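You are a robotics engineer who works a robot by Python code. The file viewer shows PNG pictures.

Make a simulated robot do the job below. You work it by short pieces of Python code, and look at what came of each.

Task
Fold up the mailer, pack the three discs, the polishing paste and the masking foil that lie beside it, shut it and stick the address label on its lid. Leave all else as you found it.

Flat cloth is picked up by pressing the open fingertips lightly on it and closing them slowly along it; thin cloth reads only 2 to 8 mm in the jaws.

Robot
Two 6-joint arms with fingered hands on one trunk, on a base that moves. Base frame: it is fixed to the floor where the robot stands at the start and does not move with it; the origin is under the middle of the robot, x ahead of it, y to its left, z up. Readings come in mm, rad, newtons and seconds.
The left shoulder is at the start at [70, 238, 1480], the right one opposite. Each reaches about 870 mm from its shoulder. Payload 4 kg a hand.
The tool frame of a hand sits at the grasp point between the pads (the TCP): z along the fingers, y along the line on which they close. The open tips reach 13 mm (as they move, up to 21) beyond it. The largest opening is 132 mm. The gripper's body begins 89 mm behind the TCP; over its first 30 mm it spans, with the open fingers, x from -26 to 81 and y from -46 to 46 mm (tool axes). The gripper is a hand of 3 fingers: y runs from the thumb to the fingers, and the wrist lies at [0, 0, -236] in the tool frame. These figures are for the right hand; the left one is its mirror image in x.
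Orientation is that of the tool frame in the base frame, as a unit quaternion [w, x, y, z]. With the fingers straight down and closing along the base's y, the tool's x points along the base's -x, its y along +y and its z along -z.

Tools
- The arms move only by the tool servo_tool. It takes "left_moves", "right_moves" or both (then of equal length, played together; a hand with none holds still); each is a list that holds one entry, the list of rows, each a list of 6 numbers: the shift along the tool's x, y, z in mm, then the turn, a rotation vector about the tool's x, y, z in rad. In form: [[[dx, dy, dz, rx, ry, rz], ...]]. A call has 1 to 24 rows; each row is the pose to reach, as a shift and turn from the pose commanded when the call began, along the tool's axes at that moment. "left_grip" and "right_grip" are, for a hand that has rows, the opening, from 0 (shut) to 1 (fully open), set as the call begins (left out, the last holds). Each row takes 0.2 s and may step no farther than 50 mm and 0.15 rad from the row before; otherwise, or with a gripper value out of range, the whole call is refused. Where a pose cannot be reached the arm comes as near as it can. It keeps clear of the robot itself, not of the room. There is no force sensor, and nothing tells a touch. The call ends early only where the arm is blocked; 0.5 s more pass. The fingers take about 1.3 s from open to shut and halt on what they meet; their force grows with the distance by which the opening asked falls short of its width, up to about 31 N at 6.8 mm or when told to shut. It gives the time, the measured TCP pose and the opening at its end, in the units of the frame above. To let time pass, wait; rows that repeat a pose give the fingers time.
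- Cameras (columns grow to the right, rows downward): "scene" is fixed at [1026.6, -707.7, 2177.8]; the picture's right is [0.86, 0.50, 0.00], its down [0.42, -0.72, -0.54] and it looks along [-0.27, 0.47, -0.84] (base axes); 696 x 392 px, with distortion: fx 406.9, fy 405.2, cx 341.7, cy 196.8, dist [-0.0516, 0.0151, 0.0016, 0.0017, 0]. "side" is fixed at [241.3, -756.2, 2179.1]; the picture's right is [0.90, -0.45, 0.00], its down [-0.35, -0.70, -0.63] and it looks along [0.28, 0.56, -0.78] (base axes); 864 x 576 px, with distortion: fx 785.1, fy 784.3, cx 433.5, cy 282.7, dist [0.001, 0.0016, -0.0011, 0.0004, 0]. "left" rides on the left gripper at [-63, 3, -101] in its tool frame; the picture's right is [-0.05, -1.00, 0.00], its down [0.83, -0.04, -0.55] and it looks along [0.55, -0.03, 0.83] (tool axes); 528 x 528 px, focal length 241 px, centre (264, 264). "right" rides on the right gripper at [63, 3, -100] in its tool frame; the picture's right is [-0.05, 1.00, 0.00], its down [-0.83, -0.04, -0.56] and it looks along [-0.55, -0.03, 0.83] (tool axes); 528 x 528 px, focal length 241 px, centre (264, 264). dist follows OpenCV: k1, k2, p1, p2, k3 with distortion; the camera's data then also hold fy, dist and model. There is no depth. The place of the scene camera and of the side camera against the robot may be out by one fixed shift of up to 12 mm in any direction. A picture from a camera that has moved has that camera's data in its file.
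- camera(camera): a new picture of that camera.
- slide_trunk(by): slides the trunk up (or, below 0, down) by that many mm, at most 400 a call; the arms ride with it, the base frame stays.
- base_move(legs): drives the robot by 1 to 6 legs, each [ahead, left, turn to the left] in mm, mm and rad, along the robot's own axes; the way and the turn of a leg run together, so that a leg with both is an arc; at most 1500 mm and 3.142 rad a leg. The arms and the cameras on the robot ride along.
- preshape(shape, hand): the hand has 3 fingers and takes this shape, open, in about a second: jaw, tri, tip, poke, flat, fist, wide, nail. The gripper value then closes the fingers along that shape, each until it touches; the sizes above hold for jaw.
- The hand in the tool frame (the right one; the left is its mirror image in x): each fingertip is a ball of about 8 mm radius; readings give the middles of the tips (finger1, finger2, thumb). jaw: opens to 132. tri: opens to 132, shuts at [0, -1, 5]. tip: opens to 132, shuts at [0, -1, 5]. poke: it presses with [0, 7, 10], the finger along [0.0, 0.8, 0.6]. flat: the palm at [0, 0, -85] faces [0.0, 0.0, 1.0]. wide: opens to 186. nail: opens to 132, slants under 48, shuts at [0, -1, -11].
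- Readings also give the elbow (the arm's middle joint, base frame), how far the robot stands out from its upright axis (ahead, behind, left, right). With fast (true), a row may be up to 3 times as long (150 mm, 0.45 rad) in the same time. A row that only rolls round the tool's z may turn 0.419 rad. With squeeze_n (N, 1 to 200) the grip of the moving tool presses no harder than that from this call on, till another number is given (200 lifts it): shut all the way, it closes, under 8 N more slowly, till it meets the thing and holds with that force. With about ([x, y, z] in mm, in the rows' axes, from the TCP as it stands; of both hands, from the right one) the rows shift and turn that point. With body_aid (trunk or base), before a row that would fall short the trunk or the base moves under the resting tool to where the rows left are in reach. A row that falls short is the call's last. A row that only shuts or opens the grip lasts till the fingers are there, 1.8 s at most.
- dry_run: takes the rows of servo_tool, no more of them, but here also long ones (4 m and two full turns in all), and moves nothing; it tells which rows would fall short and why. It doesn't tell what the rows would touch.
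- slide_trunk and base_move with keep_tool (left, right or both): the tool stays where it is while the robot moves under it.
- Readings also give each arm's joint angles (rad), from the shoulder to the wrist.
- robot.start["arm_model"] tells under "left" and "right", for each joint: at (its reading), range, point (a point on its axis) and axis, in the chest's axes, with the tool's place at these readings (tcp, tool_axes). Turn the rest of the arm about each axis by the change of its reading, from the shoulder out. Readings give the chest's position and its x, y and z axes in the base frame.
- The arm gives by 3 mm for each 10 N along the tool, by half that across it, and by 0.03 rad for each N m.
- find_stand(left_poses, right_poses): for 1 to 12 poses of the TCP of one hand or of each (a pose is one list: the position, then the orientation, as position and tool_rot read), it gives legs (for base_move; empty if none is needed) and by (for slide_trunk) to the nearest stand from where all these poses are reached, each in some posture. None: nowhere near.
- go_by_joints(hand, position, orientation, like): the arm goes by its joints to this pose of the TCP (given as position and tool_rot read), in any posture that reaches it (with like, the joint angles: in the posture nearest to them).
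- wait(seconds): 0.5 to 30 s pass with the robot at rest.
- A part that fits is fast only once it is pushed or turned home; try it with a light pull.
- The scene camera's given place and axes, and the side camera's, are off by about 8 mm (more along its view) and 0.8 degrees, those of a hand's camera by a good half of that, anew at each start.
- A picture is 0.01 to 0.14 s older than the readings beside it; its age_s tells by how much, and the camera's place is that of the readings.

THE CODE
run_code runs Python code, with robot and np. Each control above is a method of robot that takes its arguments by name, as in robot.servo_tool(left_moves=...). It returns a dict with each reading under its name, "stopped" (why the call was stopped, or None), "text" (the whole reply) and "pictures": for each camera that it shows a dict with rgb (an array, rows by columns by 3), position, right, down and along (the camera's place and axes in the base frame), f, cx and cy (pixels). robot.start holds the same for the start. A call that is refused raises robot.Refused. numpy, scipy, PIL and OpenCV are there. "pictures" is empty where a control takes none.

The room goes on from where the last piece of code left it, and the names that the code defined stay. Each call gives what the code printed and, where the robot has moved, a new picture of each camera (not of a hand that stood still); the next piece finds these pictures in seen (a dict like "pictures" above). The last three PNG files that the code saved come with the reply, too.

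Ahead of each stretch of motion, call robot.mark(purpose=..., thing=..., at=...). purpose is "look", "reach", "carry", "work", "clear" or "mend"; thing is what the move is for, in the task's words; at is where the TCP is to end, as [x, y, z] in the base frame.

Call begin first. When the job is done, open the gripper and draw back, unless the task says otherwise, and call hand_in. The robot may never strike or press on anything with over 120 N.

Request:
begin()

```text
The code runs in /workdir/runs/start0.
t: 0.0
left_position: [611.6, 108.8, 1119.8]
left_tool_rot: [-0.002, -0.001, 1.0, 0.0]
left_width: 131.9
left_shape: jaw
left_fingertips: [[-12.3, 74.5, 4.5], [12.7, 74.0, 3.9], [0.4, -74.4, 3.6]]
left_joint angles: [0.757, -0.271, 0.0, 1.154, -0.208, -1.922, 1.688]
left_elbow: [304.0, 152.1, 1276.7]
right_position: [481.6, -335.6, 1059.9]
right_tool_rot: [-0.001, 0.001, 1.0, 0.0]
right_width: 131.7
right_shape: jaw
right_fingertips: [[12.2, 73.3, 5.4], [-12.4, 74.3, 4.9], [-0.3, -75.3, 4.2]]
right_joint angles: [0.265, 0.332, 0.0, 1.737, 0.351, -1.99, -1.511]
right_elbow: [178.2, -345.0, 1194.3]
trunk travel left (down, up): [-925.0, 15.0]
robot x, y, heading: [2.1, 0.2, -0.002]
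stands out: [699.0, 235.0, 304.0, 421.0]
chest position: [4.1, -1.1, 1479.7]
chest axes: [[1.0, 0.0, -0.0029], [0.0, 1.0, 0.0008], [0.0029, -0.0008, 1.0]]
at 0 s; pictures: scene, right, left, side
```

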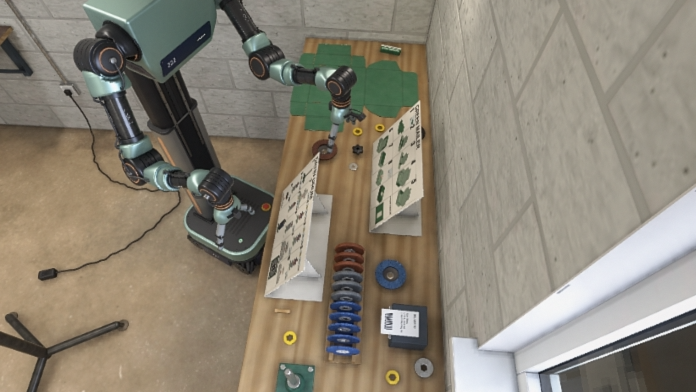

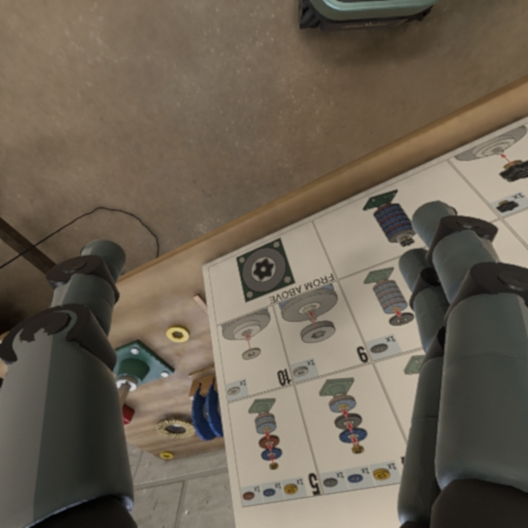

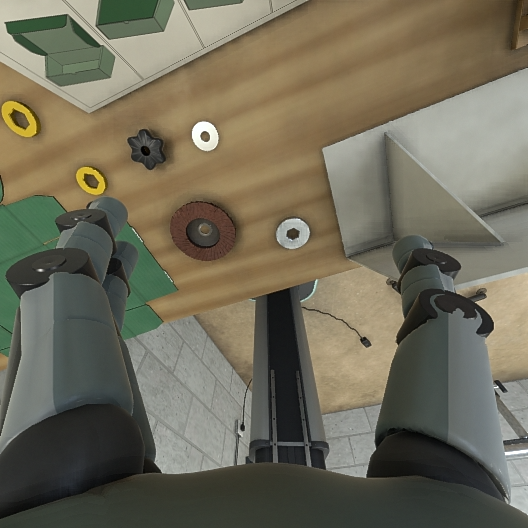

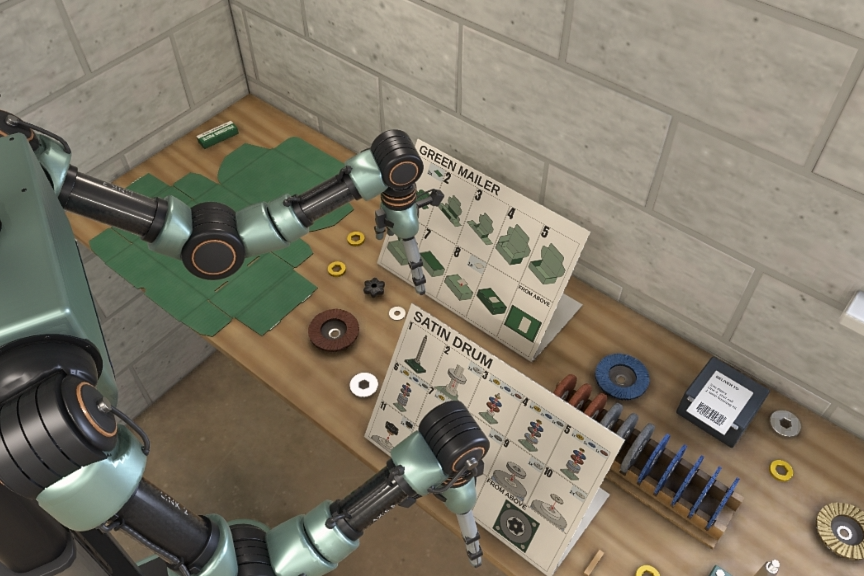

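```python
from PIL import Image
import os, json
print(robot.start.keys())
P=robot.start['pictures']
for k,v in P.items():
    print(k,{a:(b if a!='rgb' else b.shape) for a,b in v.items()})
def crop(pic,box,s,name):
    im=Image.fromarray(pic['rgb']).crop(box)
    im=im.resize((int(im.width*s),int(im.height*s)),Image.LANCZOS); im.save(name); return name
crop(P['side'],(360,120,620,370),4,'a.png')
crop(P['side'],(70,80,420,420),3,'b.png')
crop(P['scene'],(270,20,460,392),3,'c.png')
print(robot.start['arm_model'])
print(os.listdir('.'))
```

```text
dict_keys(['stopped', 'text', 't', 'left_position', 'left_tool_rot', 'left_width', 'left_shape', 'left_fingertips', 'left_joint angles', 'left_elbow', 'right_position', 'right_tool_rot', 'right_width', 'right_shape', 'right_fingertips', 'right_joint angles', 'right_elbow', 'trunk travel left (down, up)', 'robot x, y, heading', 'stands out', 'chest position', 'chest axes', 'pictures', 'arm_model'])
scene {'position': array([1026.6, -707.7, 2177.8]), 'right': array([0.864 , 0.5034, 0.    ]), 'down': array([ 0.4223, -0.7247, -0.5445]), 'along': array([-0.2741,  0.4705, -0.8388]), 'f': 406.9, 'cx': 341.7, 'cy': 196.8, 'fy': 405.2, 'dist': array([-0.0516,  0.0151,  0.0016,  0.0017,  0.    ]), 'model': 'radial', 'age_s': 0.111, 'rgb': (392, 696, 3)}
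right {'position': array([ 418.5, -334.1, 1160.1]), 'right': array([5.180e-02, 9.987e-01, 8.000e-04]), 'down': array([ 0.8321, -0.0437,  0.5529]), 'along': array([ 0.5522, -0.0279, -0.8333]), 'f': 241.2, 'cx': 264.0, 'cy': 264.0, 'age_s': 0.108, 'rgb': (528, 528, 3)}
left {'position': array([ 673. ,  111.4, 1218.6]), 'right': array([ 5.210e-02, -9.987e-01, -6.000e-04]), 'down': array([-0.8299, -0.0436,  0.5562]), 'along': array([-0.5555, -0.0285, -0.831 ]), 'f': 241.2, 'cx': 264.0, 'cy': 264.0, 'age_s': 0.087, 'rgb': (528, 528, 3)}
side {'position': array([ 241.3, -756.2, 2179.1]), 'right': array([ 0.895 , -0.4461,  0.    ]), 'down': array([-0.3478, -0.6977, -0.6263]), 'along': array([ 0.2794,  0.5605, -0.7796]), 'f': 785.1, 'cx': 433.5, 'cy': 282.7, 'fy': 784.3, 'dist': array([ 0.001 ,  0.0016, -0.0011,  0.0004,  0.    ]), 'model': 'radial', 'age_s': 0.099, 'rgb': (576, 864, 3)}
{'left': {'at': [0.75817, -0.27122, 0.0, 1.15296, -0.20839, -1.92108, 1.68808], 'range': [[-1.15192, 2.96706], [-0.40143, 2.56563], [0.0, 0.0], [0.03491, 2.51327], [-2.86234, 2.86234], [-2.00713, 2.00713], [-3.00197, 3.00197]], 'point': [[65.7, 169.0, 0.5], [65.7, 238.8, 0.4], [129.6, 213.0, -66.6], [300.4, 152.8, -202.5], [403.8, 134.5, -194.9], [603.6, 111.3, -120.3], [603.8, 111.2, -175.3]], 'axis': [[0.0, -1.0, 0.0008], [0.7241, 0.0005, 0.6897], [0.0, 0.0, 0.0], [-0.1847, -0.9633, 0.1947], [-0.9314, 0.1084, -0.3474], [-0.1159, -0.9933, 0.0007], [-0.0045, 0.0012, 1.0]], 'slides': [False, False, False, False, False, False, False], 'tcp': [604.6, 111.0, -356.7], 'tool_axes': [[-1.0, -0.0011, -0.0045], [-0.0011, 1.0, -0.0012], [0.0045, -0.0012, -1.0]]}, 'right': {'at': [0.26459, 0.33179, 0.0, 1.7359, 0.35151, -1.98933, -1.51233], 'range': [[-1.15192, 2.96706], [-0.40143, 2.56563], [0.0, 0.0], [0.03491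, 2.51327], [-2.86234, 2.86234], [-2.00713, 2.00713], [-3.00197, 3.00197]], 'point': [[65.7, -166.7, 0.8], [65.7, -236.5, 0.8], [89.7, -267.9, -86.8], [174.7, -341.2, -283.5], [278.7, -345.4, -267.6], [473.9, -333.8, -179.5], [474.2, -333.8, -234.5]], 'axis': [[0.0, -1.0, 0.0008], [-0.9644, -0.0002, -0.2644], [0.0, 0.0, 0.0], [-0.0861, -0.9452, 0.315], [0.9102, 0.0539, 0.4106], [0.0586, -0.9983, 0.0011], [0.0047, -0.0008, -1.0]], 'slides': [False, False, False, False, False, False, False], 'tcp': [475.0, -334.0, -415.9], 'tool_axes': [[-1.0, -0.0001, -0.0047], [-0.0001, 1.0, -0.0008], [0.0047, -0.0008, -1.0]]}}
['now.json', '.link', '.new', 'a.png', '.mark', 'c.png', '.shown', 'printed.txt', 'pics', 'b.png']
at 0 s; pictures: a.png, b.png, c.png
```

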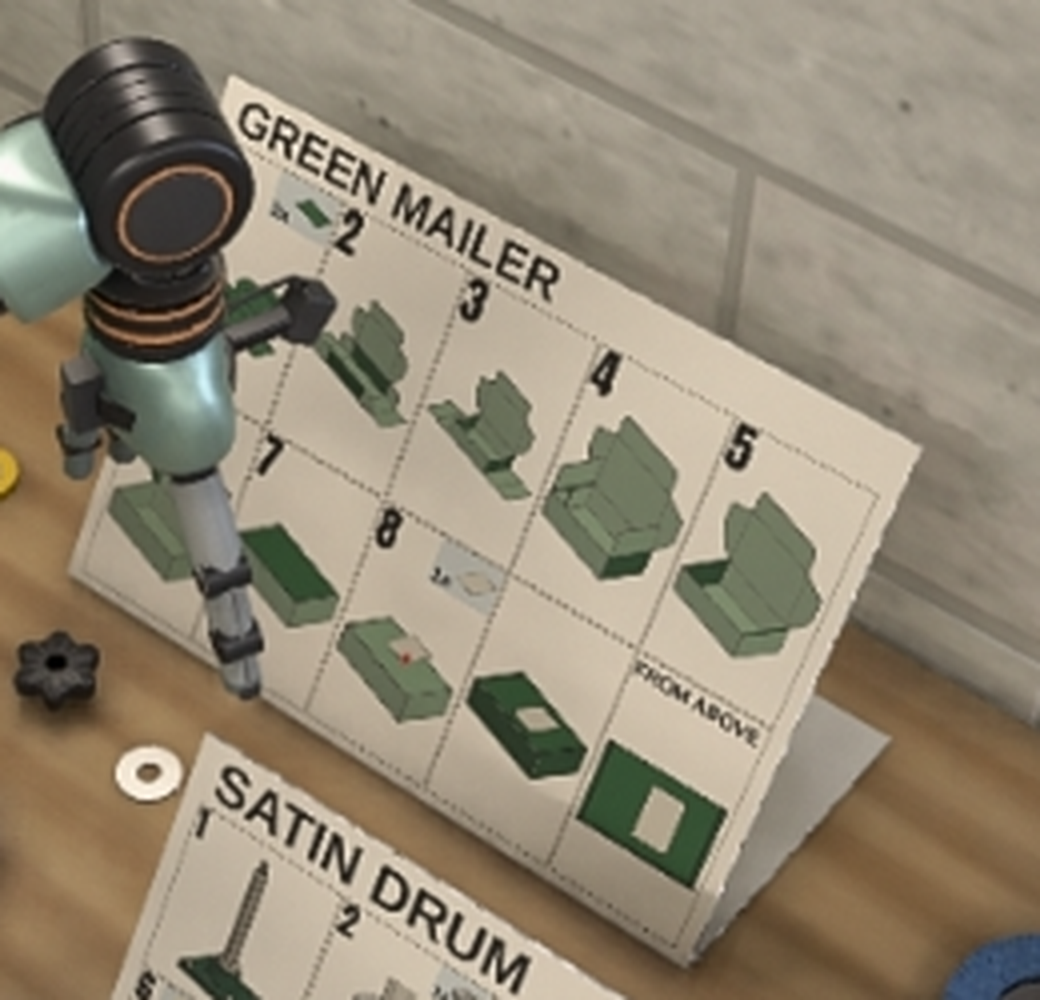

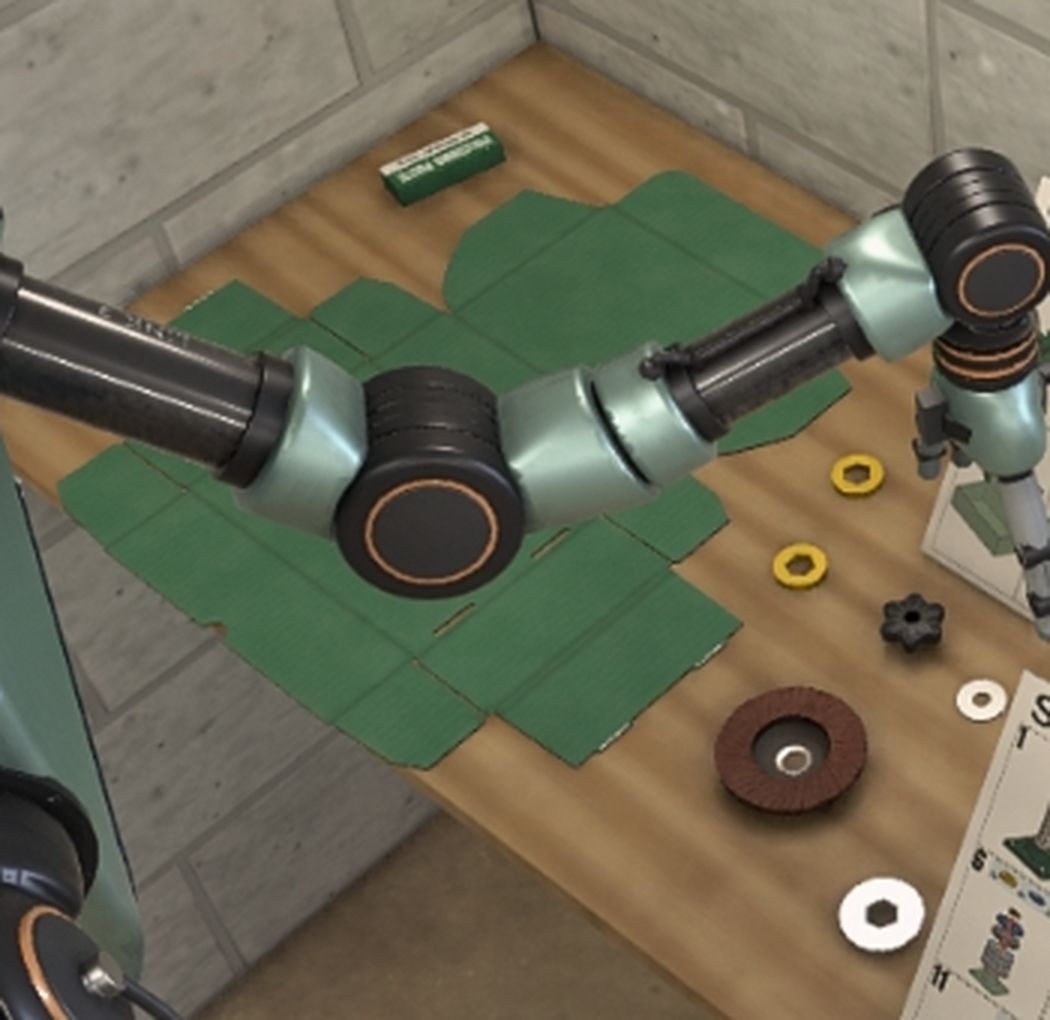

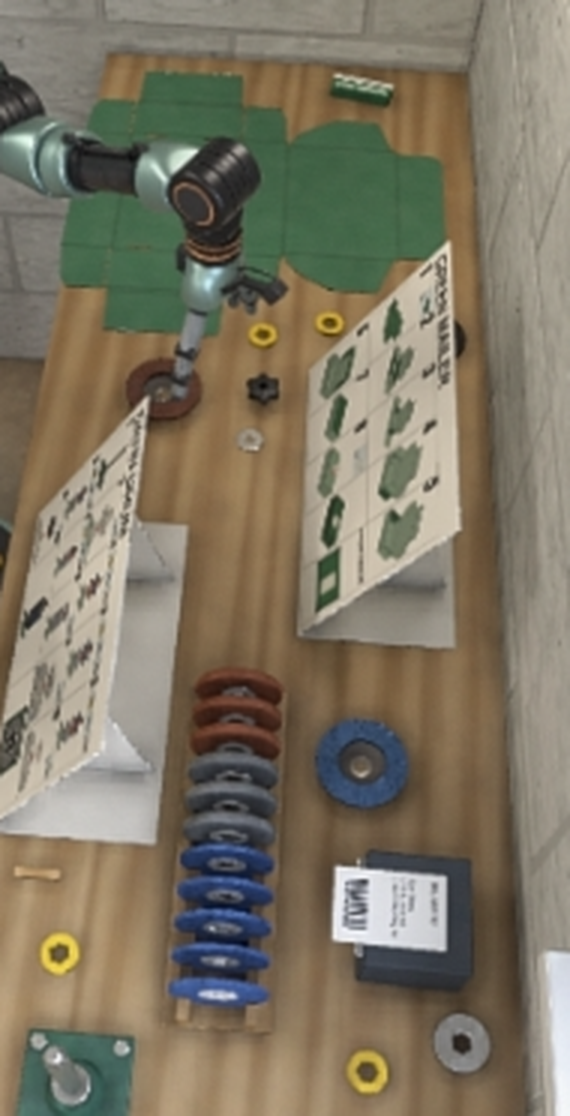

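```python
import cv2
from scipy.spatial.transform import Rotation as Rot
def Kd(p):
    K=np.array([[p['f'],0,p['cx']],[0,p.get('fy',p['f']),p['cy']],[0,0,1.]])
    d=np.array(p.get('dist',np.zeros(5)),float)
    return K,d
def Rc(p): return np.array([p['right'],p['down'],p['along']],float)
def ray(p,uv):
    K,d=Kd(p)
    n=cv2.undistortPoints(np.array([[uv]],float),K,d)[0,0]
    v=Rc(p).T@np.array([n[0],n[1],1.]); return np.array(p['position'],float),v/np.linalg.norm(v)
def onz(p,uv,z):
    o,v=ray(p,uv); return o+v*(z-o[2])/v[2]
def proj(p,X):
    X=np.atleast_2d(np.array(X,float)); K,d=Kd(p)
    Xc=(X-np.array(p['position']))@Rc(p).T
    uv,_=cv2.projectPoints(Xc,np.zeros(3),np.zeros(3),K,d); return uv[:,0]
def tri(obs):
    A=np.zeros((3,3));b=np.zeros(3);rs=[]
    for p,uv in obs:
        o,v=ray(p,uv);M=np.eye(3)-np.outer(v,v);A+=M;b+=M@o;rs.append((o,M))
    X=np.linalg.solve(A,b); return X,[float(np.linalg.norm(M@(X-o))) for o,M in rs]
np.set_printoptions(precision=1,suppress=True,linewidth=160)
S,D,L0,R0=P['scene'],P['side'],P['left'],P['right']
pts={'y1':[(S,(357.5,131.5)),(D,(336.5,268.5)),(L0,(91,180))],
'y2':[(S,(379.7,127.5)),(D,(355.5,238.3)),(L0,(20,118))],
'knob':[(S,(357.5,148.5)),(D,(374.3,286)),(L0,(146,150))],
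'wash':[(S,(353.3,166.7)),(D,(397,313.3)),(L0,(205,136))],
'brown':[(S,(324,150.5)),(D,(334.5,333.5)),(L0,(205,229))],
'blue':[(S,(390.5,275)),(D,(622,378))],
'wash2':[(S,(424,367.5)),(D,(785,423))],
'y3':[(S,(392.5,377)),(D,(781,469.5))],
'white':[(D,(363.5,384.5)),(L0,(293,233))],
}
for k,o in pts.items(): print(k,*tri(o), tri(o[:2])[0])
def ortho(p,z,x0,x1,y0,y1,s=1.0):
    # image: rows = -x (far at top), cols = -y (left at left)
    xs=np.arange(x1,x0,-1/s); ys=np.arange(y1,y0,-1/s)
    X,Y=np.meshgrid(xs,ys,indexing='ij')
    W=np.stack([X,Y,np.full_like(X,z)],-1).reshape(-1,3)
    K,d=Kd(p); Xc=(W-np.array(p['position']))@Rc(p).T
    zc=np.maximum(Xc[:,2],1e-3); x=Xc[:,0]/zc;y=Xc[:,1]/zc;r2=x*x+y*y
    f=1+d[0]*r2+d[1]*r2*r2
    xd=x*f+2*d[2]*x*y+d[3]*(r2+2*x*x); yd=y*f+d[2]*(r2+2*y*y)+2*d[3]*x*y
    u=(K[0,0]*xd+K[0,2]).reshape(X.shape).astype(np.float32);v=(K[1,1]*yd+K[1,2]).reshape(X.shape).astype(np.float32)
    return cv2.remap(p['rgb'],u,v,cv2.INTER_CUBIC)
crop(P['side'],(560,330,864,576),3.5,'a.png')
crop(P['right'],(80,280,260,480),5,'b.png')
crop(P['scene'],(400,90,450,170),10,'c.png')
```

```text
y1 [539.9 316.9 897.7] [36.666843989464056, 19.86924386800972, 40.664610394304724] [524.1 269.9 946.4]
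y2 [611.  343.  939.1] [25.367240303366692, 24.894147917968954, 37.69001888374494] [591.9 330.8 947.7]
knob [587.2 226.8 913.7] [33.5695618320497, 21.36342481377876, 37.999579489448266] [571.6 183.3 958.9]
wash [604.7 165.3 876.6] [33.92107424915533, 20.021933562946973, 34.84848761880211] [590.9 118.3 931.6]
brown [462.4 186.  856.2] [44.14280473342419, 20.975607549763527, 33.56023292247529] [458.9 119.6 945.6]
blue [ 909.  -200.   919.2] [12.452434316297726, 12.452434316298021] [ 909.  -200.   919.2]
wash2 [1123.  -406.5  908.7] [13.12829443905879, 13.128294439058793] [1123.  -406.5  908.7]
y3 [1054.7 -474.3  905.4] [11.815773496089976, 11.815773496089925] [1054.7 -474.3  905.4]
white [482.3  47.5 825.1] [2.65885871072581, 2.6588587107256516] [482.3  47.5 825.1]
at 0 s; pictures: a.png, b.png, c.png
```

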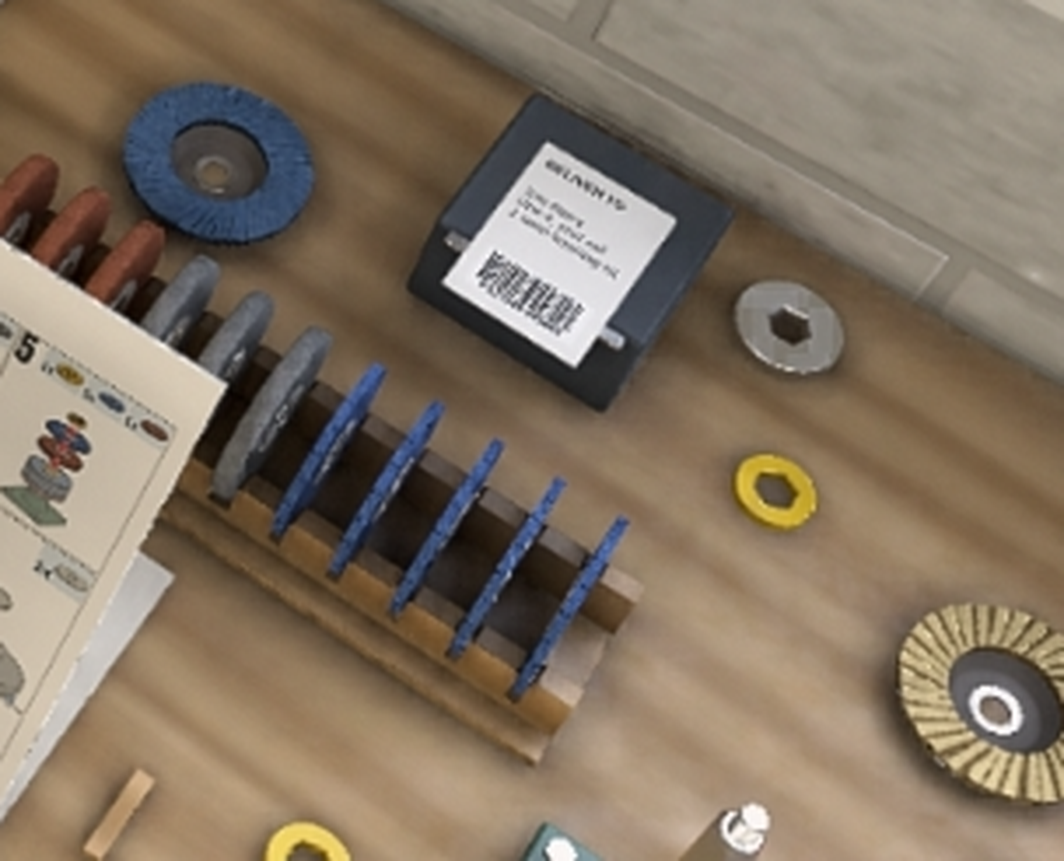

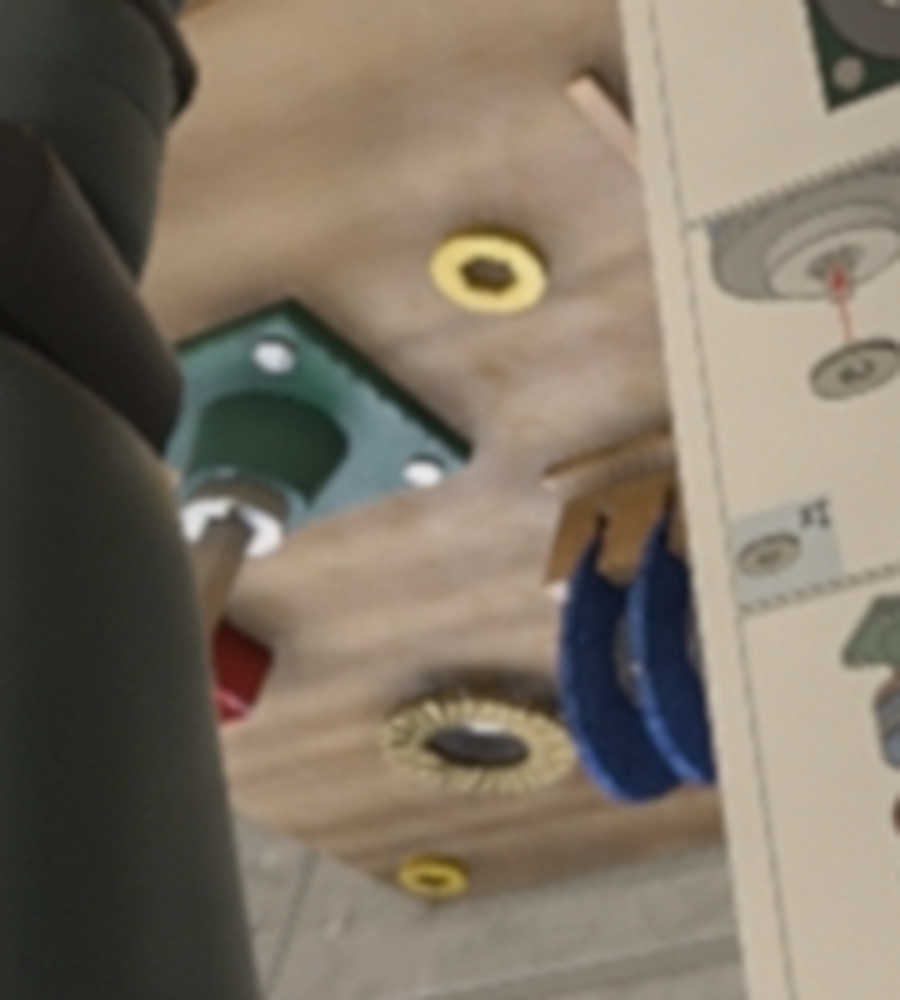

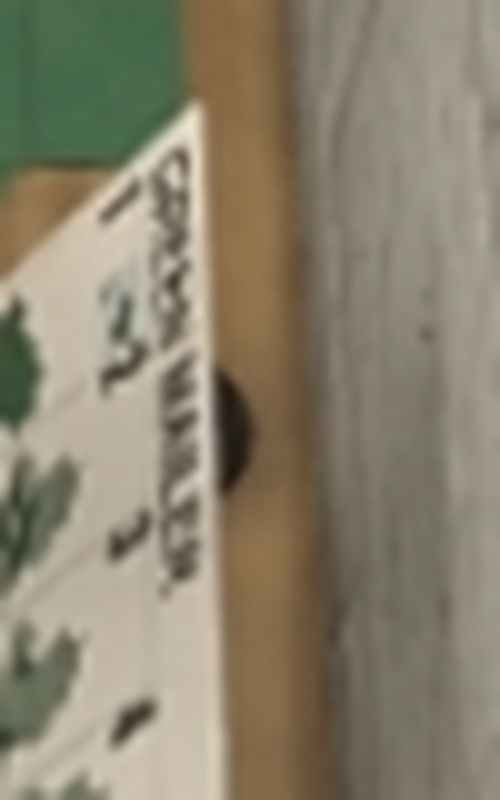

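```python
from PIL import ImageDraw
def gcrop(pic,box,s,name,step=20,marks=None):
    rgb=pic['rgb'] if isinstance(pic,dict) else pic
    im=Image.fromarray(rgb).crop(box)
    im=im.resize((int(im.width*s),int(im.height*s)),Image.BICUBIC)
    d=ImageDraw.Draw(im)
    if step:
        for u in range((box[0]//step+1)*step,box[2],step):
            x=(u-box[0]+.5)*s; d.line([(x,0),(x,8)],fill=(255,255,0)); d.text((x+2,8),str(u),fill=(255,255,0))
            for v in range((box[1]//step+1)*step,box[3],step):
                y=(v-box[1]+.5)*s; d.line([(x-2,y),(x+2,y)],fill=(255,0,255)); d.line([(x,y-2),(x,y+2)],fill=(255,0,255))
        for v in range((box[1]//step+1)*step,box[3],step):
            y=(v-box[1]+.5)*s; d.line([(0,y),(8,y)],fill=(255,255,0)); d.text((10,y-5),str(v),fill=(255,255,0))
    if marks is not None:
        for u,v in marks:
            x=(u-box[0]+.5)*s;y=(v-box[1]+.5)*s; d.ellipse([x-3,y-3,x+3,y+3],outline=(255,0,0))
    im.save(name); return name
def Rq(q): return Rot.from_quat([q[1],q[2],q[3],q[0]]).as_matrix()
def tips(r,h): return np.array(r[h+'_position'])+np.array(r[h+'_fingertips'])@Rq(r[h+'_tool_rot']).T
T=np.vstack([tips(robot.start,'left'),tips(robot.start,'right')]); print(T)
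gcrop(S,(190,30,450,270),4.5,'a.png',marks=proj(S,T))
gcrop(D,(260,180,620,576),3,'b.png',marks=proj(D,T))
gcrop(L0,(0,0,400,360),3,'c.png',marks=proj(L0,T[:3]))
```

```text
[[ 623.7  183.3 1115.3]
 [ 598.7  182.8 1116. ]
 [ 611.3   34.4 1116.2]
 [ 469.5 -262.3 1054.5]
 [ 494.1 -261.3 1055. ]
 [ 481.7 -410.9 1055.7]]
at 0 s; pictures: a.png, b.png, c.png
```

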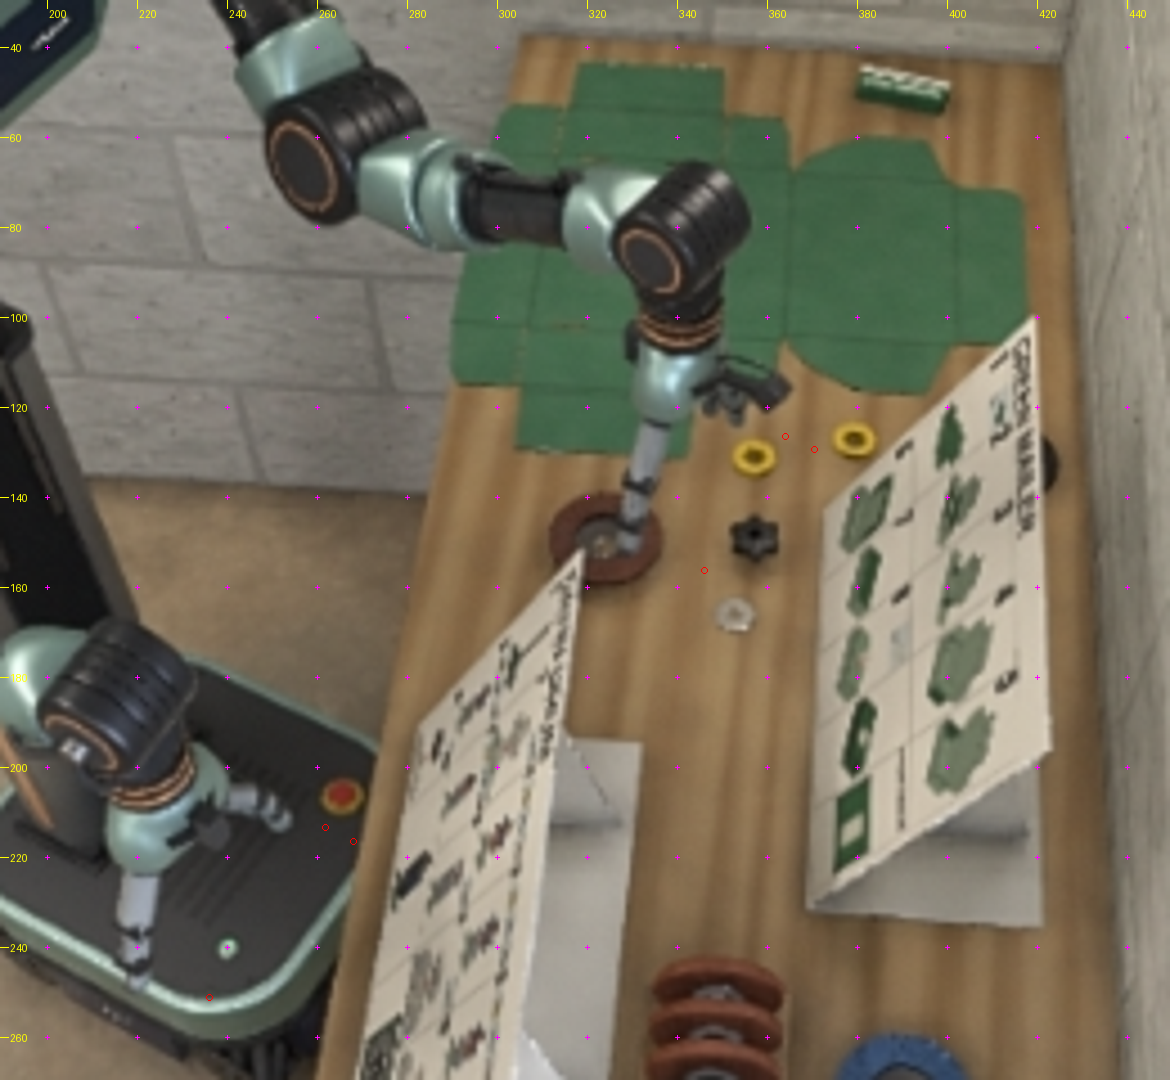

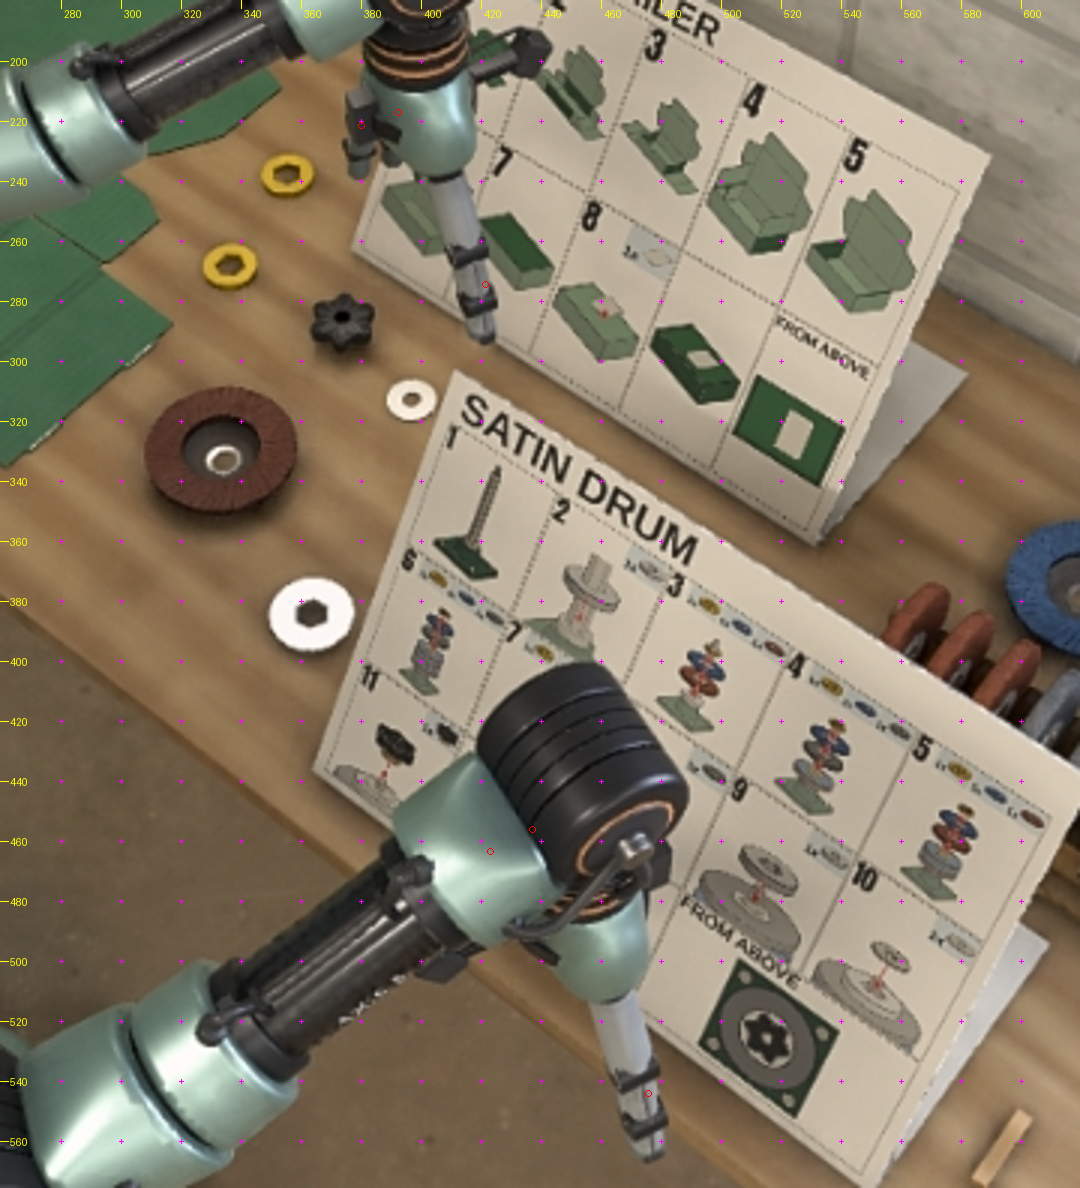

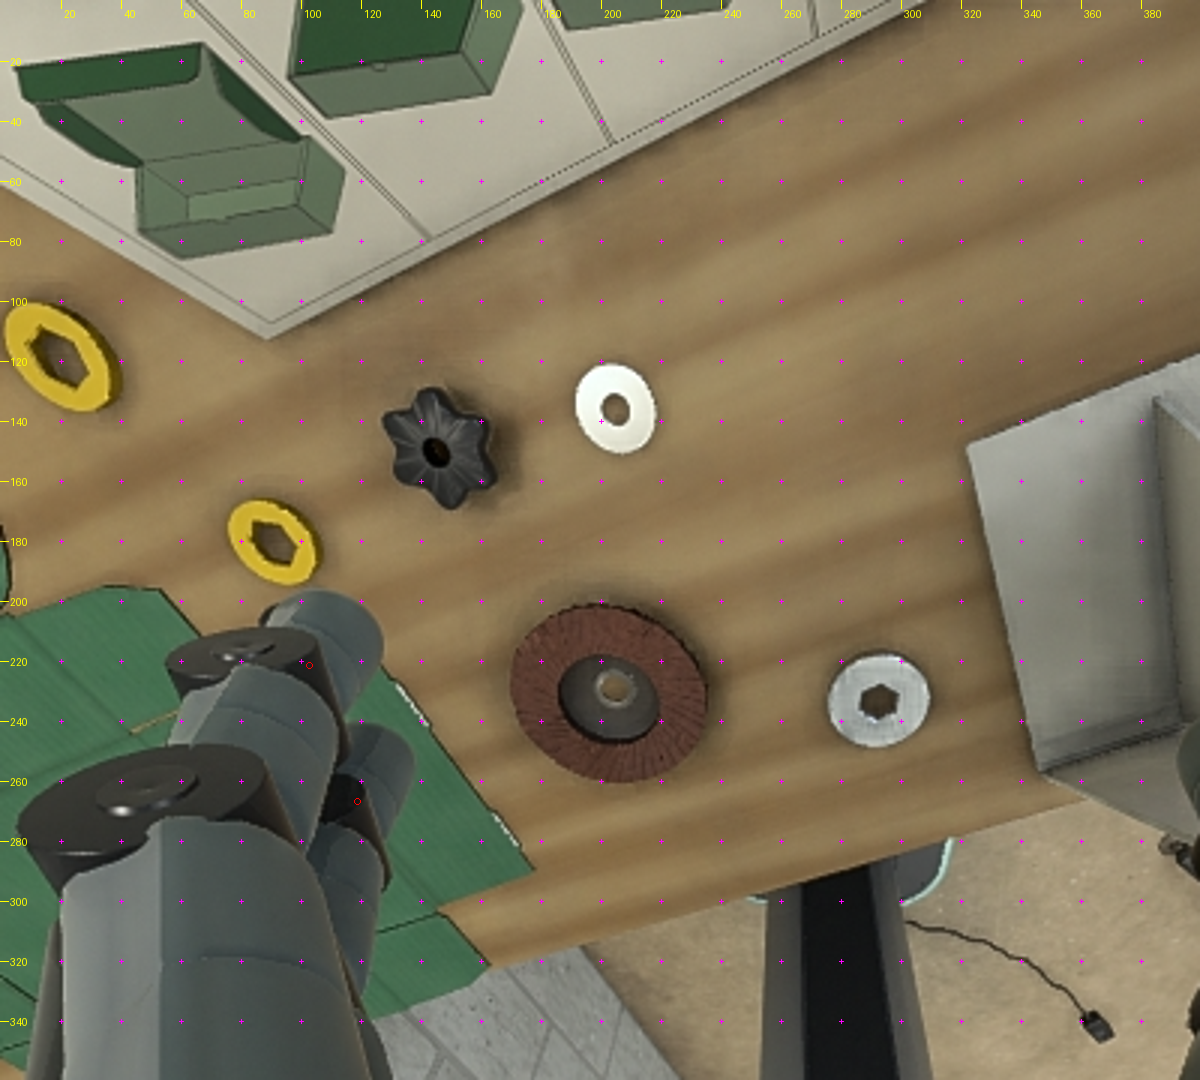

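```python
from scipy.optimize import least_squares
CAL={k:np.zeros(6) for k in ['scene','side','left','right']}
def fix(p,name,c=None):
    c=CAL[name] if c is None else c
    R=Rc(p); q=dict(p); 
    U,_,Vt=np.linalg.svd(R); R=U@Vt
    R2=Rot.from_rotvec(c[3:]).as_matrix()@R
    q['right'],q['down'],q['along']=R2
    q['position']=np.array(p['position'])+R.T@c[:3]
    return q
PICS={'S0':('scene',S),'D0':('side',D),'L0':('left',L0),'R0':('right',R0)}
OBS={ # name: (height above bench or None, [(pic,uv)])
'y1':(5,[('S0',(357,131)),('D0',(336.2,268)),('L0',(90.7,180.5))]),
'y2':(5,[('S0',(379.3,127)),('D0',(355.3,237.5)),('L0',(19.5,119))]),
'knob':(None,[('S0',(357.3,148)),('D0',(373.7,285)),('L0',(145,150.3))]),
'wash':(2,[('S0',(352.7,166)),('D0',(396.7,312.7)),('L0',(204.7,136))]),
'brown':(2,[('D0',(334.3,332.8)),('L0',(205,228.5))]),
'white':(4,[('D0',(363.5,384)),('L0',(292.7,233))]),
'wash2':(4,[('S0',(423.7,367.2)),('D0',(785,422.7))]),
'y3':(5,[('S0',(392.2,377)),('D0',(781,469.7))]),
'y4':(5,[('S0',(289.5,337.7)),('R0',(177.5,334))]),
'cardA':(3,[('S0',(372.7,142.3)),('D0',(376.7,262.7)),('L0',(88.7,112.3))]),
'cardB':(None,[('S0',(423,195.7)),('D0',(589.7,231.3))]),
'cardC':(None,[('S0',(418.7,100)),('D0',(417,138.5))]),
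'cardD':(1,[('S0',(420.7,235)),('D0',(582,304.7))]),
'cardE':(1,[('S0',(369,231.3)),('D0',(532.3,361))]),
'sat1':(None,[('S0',(319,151)),('D0',(411.3,303))]),
'sat2':(1,[('S0',(332,194.7)),('L0',(322,148))]),
'sat3':(3,[('S0',(264,296.5)),('D0',(549,577)),('R0',(202.5,265.5))]),
'fl1':(1,[('S0',(304,129.3)),('D0',(262.5,334.7)),('L0',(177.3,289.3))]),
'fl2':(1,[('S0',(342.3,131)),('D0',(317,287.7))]),
'corner':(0,[('S0',(425.5,44)),('D0',(249,94.5))]),
'beige':(None,[('D0',(844,532.5)),('R0',(176,424.5))]),
}
KN=[(T[5],'S0',(219.7,247)),(T[2],'S0',(329.3,149.5)),(T[0],'S0',(353,121.7)),(T[1],'S0',(347,119.3)),(T[4],'S0',(251.3,211.3)),
    (T[2],'D0',(420.5,289.7)),(T[1],'D0',(379,235)),(T[5],'D0',(476,562))]
def BA(verbose=True):
    global ZT,PT
    names=list(OBS); cams=list(CAL)
    x0=[np.concatenate([CAL[c] for c in cams]),[globals().get('ZT',830.)]]
    for n in names: x0.append(tri([(fix(PICS[k][1],PICS[k][0]),uv) for k,uv in OBS[n][1]])[0])
    x0=np.concatenate(x0)
    def res(x,lab=None):
        c={k:x[6*i:6*i+6] for i,k in enumerate(cams)}; zt=x[24]; X=x[25:].reshape(-1,3)
        F={k:fix(p,n,c[n]) for k,(n,p) in PICS.items()}
        r=[]
        for k in cams:
            fixed=k in('scene','side')
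            r+=list(c[k][:3]/(10 if fixed else 4))+list(c[k][3:]/(0.02 if fixed else 0.01))
        for n,Xi in zip(names,X):
            h,o=OBS[n]
            if h is not None: r.append((Xi[2]-zt-h)/1.5)
            for k,uv in o:
                e=proj(F[k],Xi)[0]-uv; r+=list(e/0.7)
                if lab is not None: lab.append((n,k,e))
        for Xi,k,uv in KN:
            e=proj(F[k],Xi)[0]-uv; r+=list(e/1.2)
            if lab is not None: lab.append(('kn',k,e))
        return np.array(r)
    s=least_squares(res,x0,loss='soft_l1',x_scale='jac')
    for i,k in enumerate(cams): CAL[k]=s.x[6*i:6*i+6]
    ZT=s.x[24]; PT=dict(zip(names,s.x[25:].reshape(-1,3)))
    lab=[];res(s.x,lab)
    if verbose:
        print('ZT',ZT,'cost',s.cost)
        for k in cams: print(k,CAL[k][:3],np.degrees(CAL[k][3:]))
        print([(n,k,e) for n,k,e in lab if np.abs(e).max()>1.3])
BA()
for k,v in PT.items(): print(k,v)
Sf,Df=fix(S,'scene'),fix(D,'side')
Image.fromarray(ortho(Df,ZT,0,1400,-900,1100,0.7)).save('a.png')
Image.fromarray(ortho(Sf,ZT,0,1400,-900,1100,0.7)).save('b.png')
```

```text
ZT 853.0761387079413 cost 10.888672180588587
scene [14.3  3.1  4.3] [ 0.8 -1.7 -1.1]
side [ 1.7 -5.2  3.1] [-0.8 -0.  -0.3]
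left [-0.5  2.3  0.2] [0.1 0.  0.5]
right [5.1 1.1 1.1] [ 0.  -0.4 -0.2]
[('corner', 'S0', array([-1.3,  0.2]))]
y1 [560.1 362.5 858.1]
y2 [634.  428.1 858.2]
knob [609.4 265.6 876.4]
wash [628.2 191.  854.8]
brown [490.4 201.5 854.8]
white [493.2  56.1 858. ]
wash2 [1174.1 -383.8  857.3]
y3 [1099.7 -454.9  857.9]
y4 [ 767.5 -504.9  857.9]
cardA [646.7 337.2 856.4]
cardB [ 953.4   16.4 1115.7]
cardC [ 781.7  396.2 1117.7]
cardD [990.8  31.8 854.3]
cardE [820.3 -44.5 854.4]
sat1 [ 584.2   13.4 1115.4]
sat2 [622.8  30.6 853.9]
sat3 [ 619.6 -429.7  856. ]
fl1 [354.8 265.7 853.8]
fl2 [502.5 332.7 853.9]
corner [ 587.  1059.1  852.8]
beige [1110.6 -594.4  862.9]
at 0 s; pictures: a.png, b.png
```

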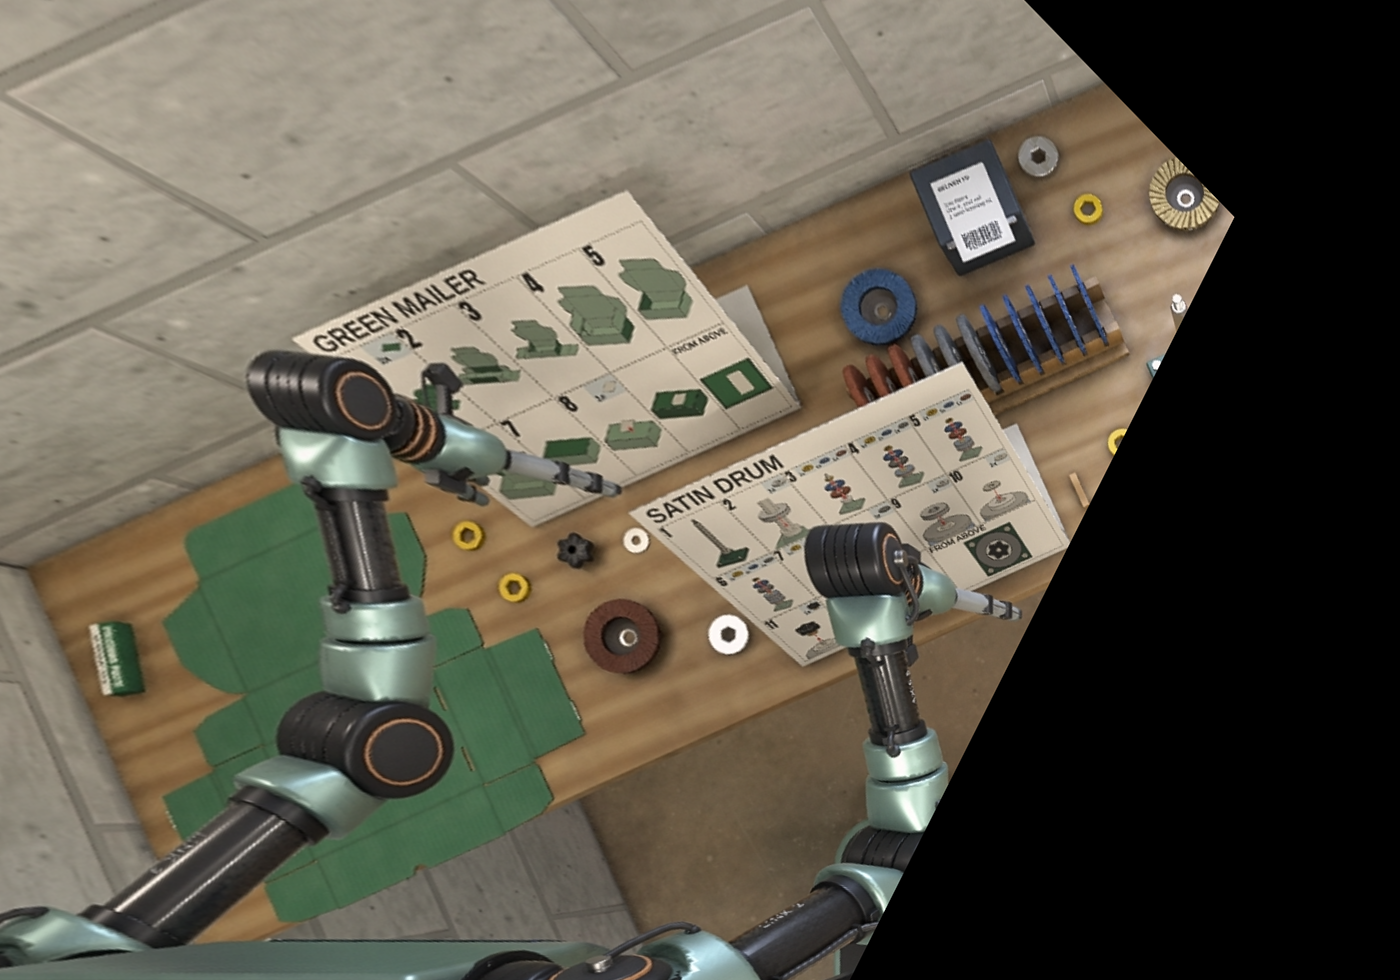

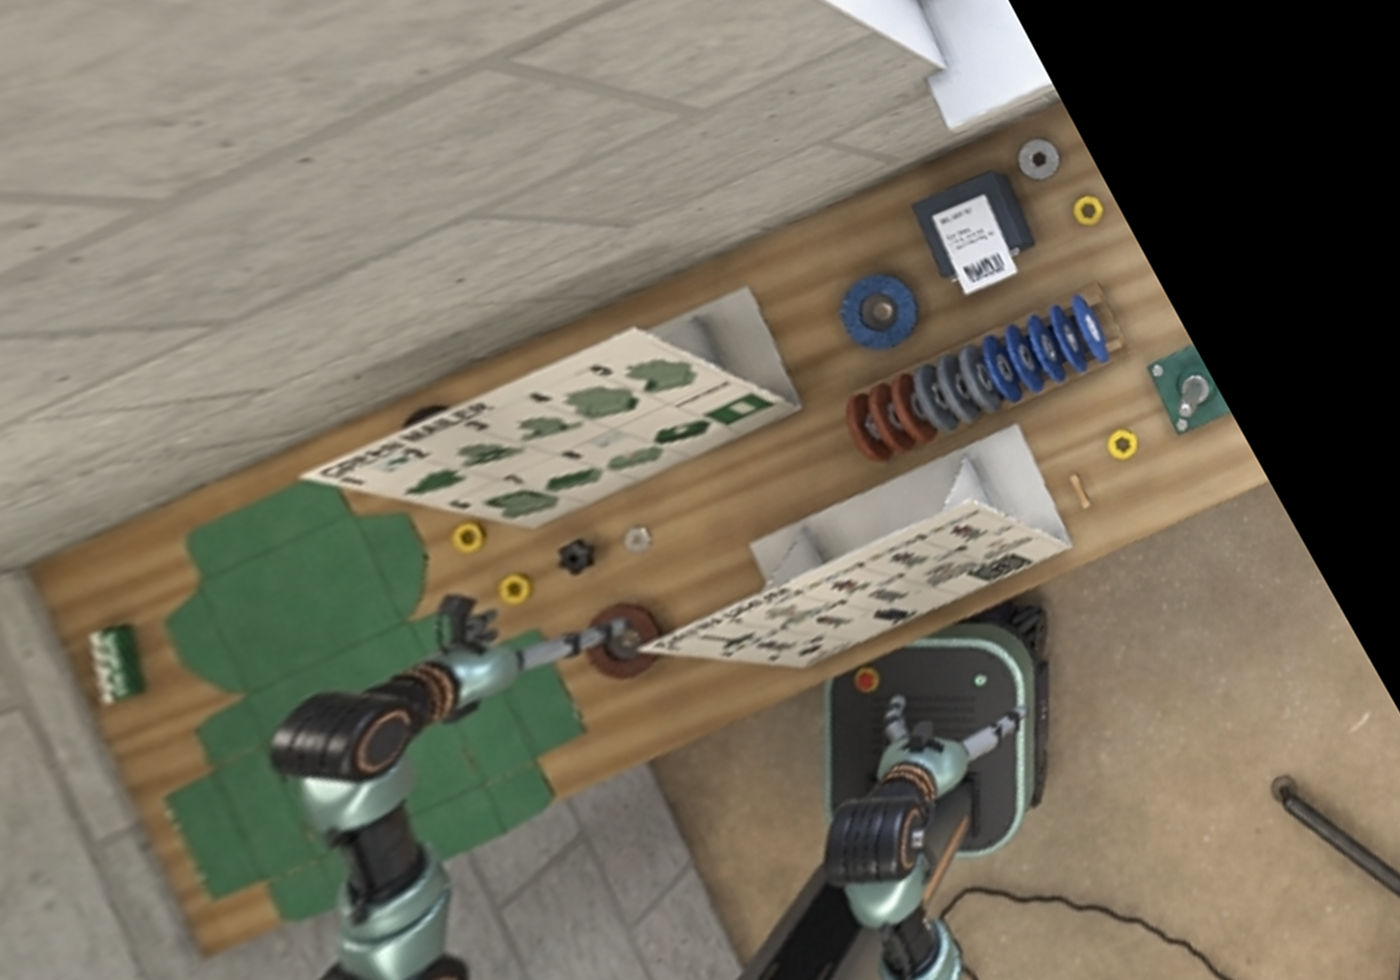

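```python
TH=np.radians(24.0)
RB=Rot.from_rotvec([0,0,TH]).as_matrix()
def B2W(p): return np.array(p,float)@RB.T
def W2B(p): return np.array(p,float)@RB
def sample(p,W):
    sh=W.shape[:-1]; W=W.reshape(-1,3)
    K,d=Kd(p); Xc=(W-np.array(p['position']))@Rc(p).T
    zc=np.maximum(Xc[:,2],1e-3); x=Xc[:,0]/zc;y=Xc[:,1]/zc;r2=x*x+y*y
    f=1+d[0]*r2+d[1]*r2*r2
    xd=x*f+2*d[2]*x*y+d[3]*(r2+2*x*x); yd=y*f+d[2]*(r2+2*y*y)+2*d[3]*x*y
    u=(K[0,0]*xd+K[0,2]).reshape(sh).astype(np.float32);v=(K[1,1]*yd+K[1,2]).reshape(sh).astype(np.float32)
    return cv2.remap(p['rgb'],u,v,cv2.INTER_CUBIC)
def top(p,z,x0,x1,y0,y1,s,name,step=50,gain=1.0,polys=None):
    xs=x1-(np.arange(int((x1-x0)*s))+.5)/s; ys=y1-(np.arange(int((y1-y0)*s))+.5)/s
    X,Y=np.meshgrid(xs,ys,indexing='ij')
    im=sample(p,B2W(np.stack([X,Y,np.full_like(X,z)],-1)))
    im=Image.fromarray(np.clip(im*float(gain),0,255).astype(np.uint8)); d=ImageDraw.Draw(im)
    for y in range(int(np.ceil(y0/step))*step,int(y1),step):
        c=(y1-y)*s; d.line([(c,0),(c,8)],fill=(255,255,0)); d.text((c+2,8),str(y),fill=(255,255,0))
        for x in range(int(np.ceil(x0/step))*step,int(x1),step):
            r=(x1-x)*s; d.line([(c-2,r),(c+2,r)],fill=(255,0,255)); d.line([(c,r-2),(c,r+2)],fill=(255,0,255))
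    for x in range(int(np.ceil(x0/step))*step,int(x1),step):
        r=(x1-x)*s; d.line([(0,r),(8,r)],fill=(255,255,0)); d.text((10,r-5),str(x),fill=(255,255,0))
    for pl in polys or []:
        d.line([((y1-q[1])*s,(x1-q[0])*s) for q in pl],fill=(255,0,0))
    im.save(name)
top(Df,ZT+1,320,1020,-50,900,1.4,'a.png',gain=1.4)
top(Sf,ZT+1,320,1020,-50,900,1.4,'b.png',gain=1.4)
for k,v in PT.items(): print(k,W2B(v))
```

```text
y1 [659.1 103.3 858.1]
y2 [753.3 133.2 858.2]
knob [664.8  -5.2 876.4]
wash [651.6 -81.  854.8]
brown [529.9 -15.4 854.8]
white [ 473.4 -149.4  858. ]
wash2 [ 916.4 -828.2  857.3]
y3 [ 819.6 -862.8  857.9]
y4 [ 495.7 -773.4  857.9]
cardA [727.9  45.  856.4]
cardB [ 877.7 -372.8 1115.7]
cardC [ 875.3   44.  1117.7]
cardD [ 918.1 -373.9  854.3]
cardE [ 731.3 -374.3  854.4]
sat1 [ 539.2 -225.4 1115.4]
sat2 [ 581.5 -225.3  853.9]
sat3 [ 391.3 -644.6  856. ]
fl1 [432.2  98.5 853.8]
fl2 [594.3  99.6 853.9]
corner [967.  728.8 852.8]
beige [ 772.8 -994.7  862.9]
at 0 s; pictures: a.png, b.png
```

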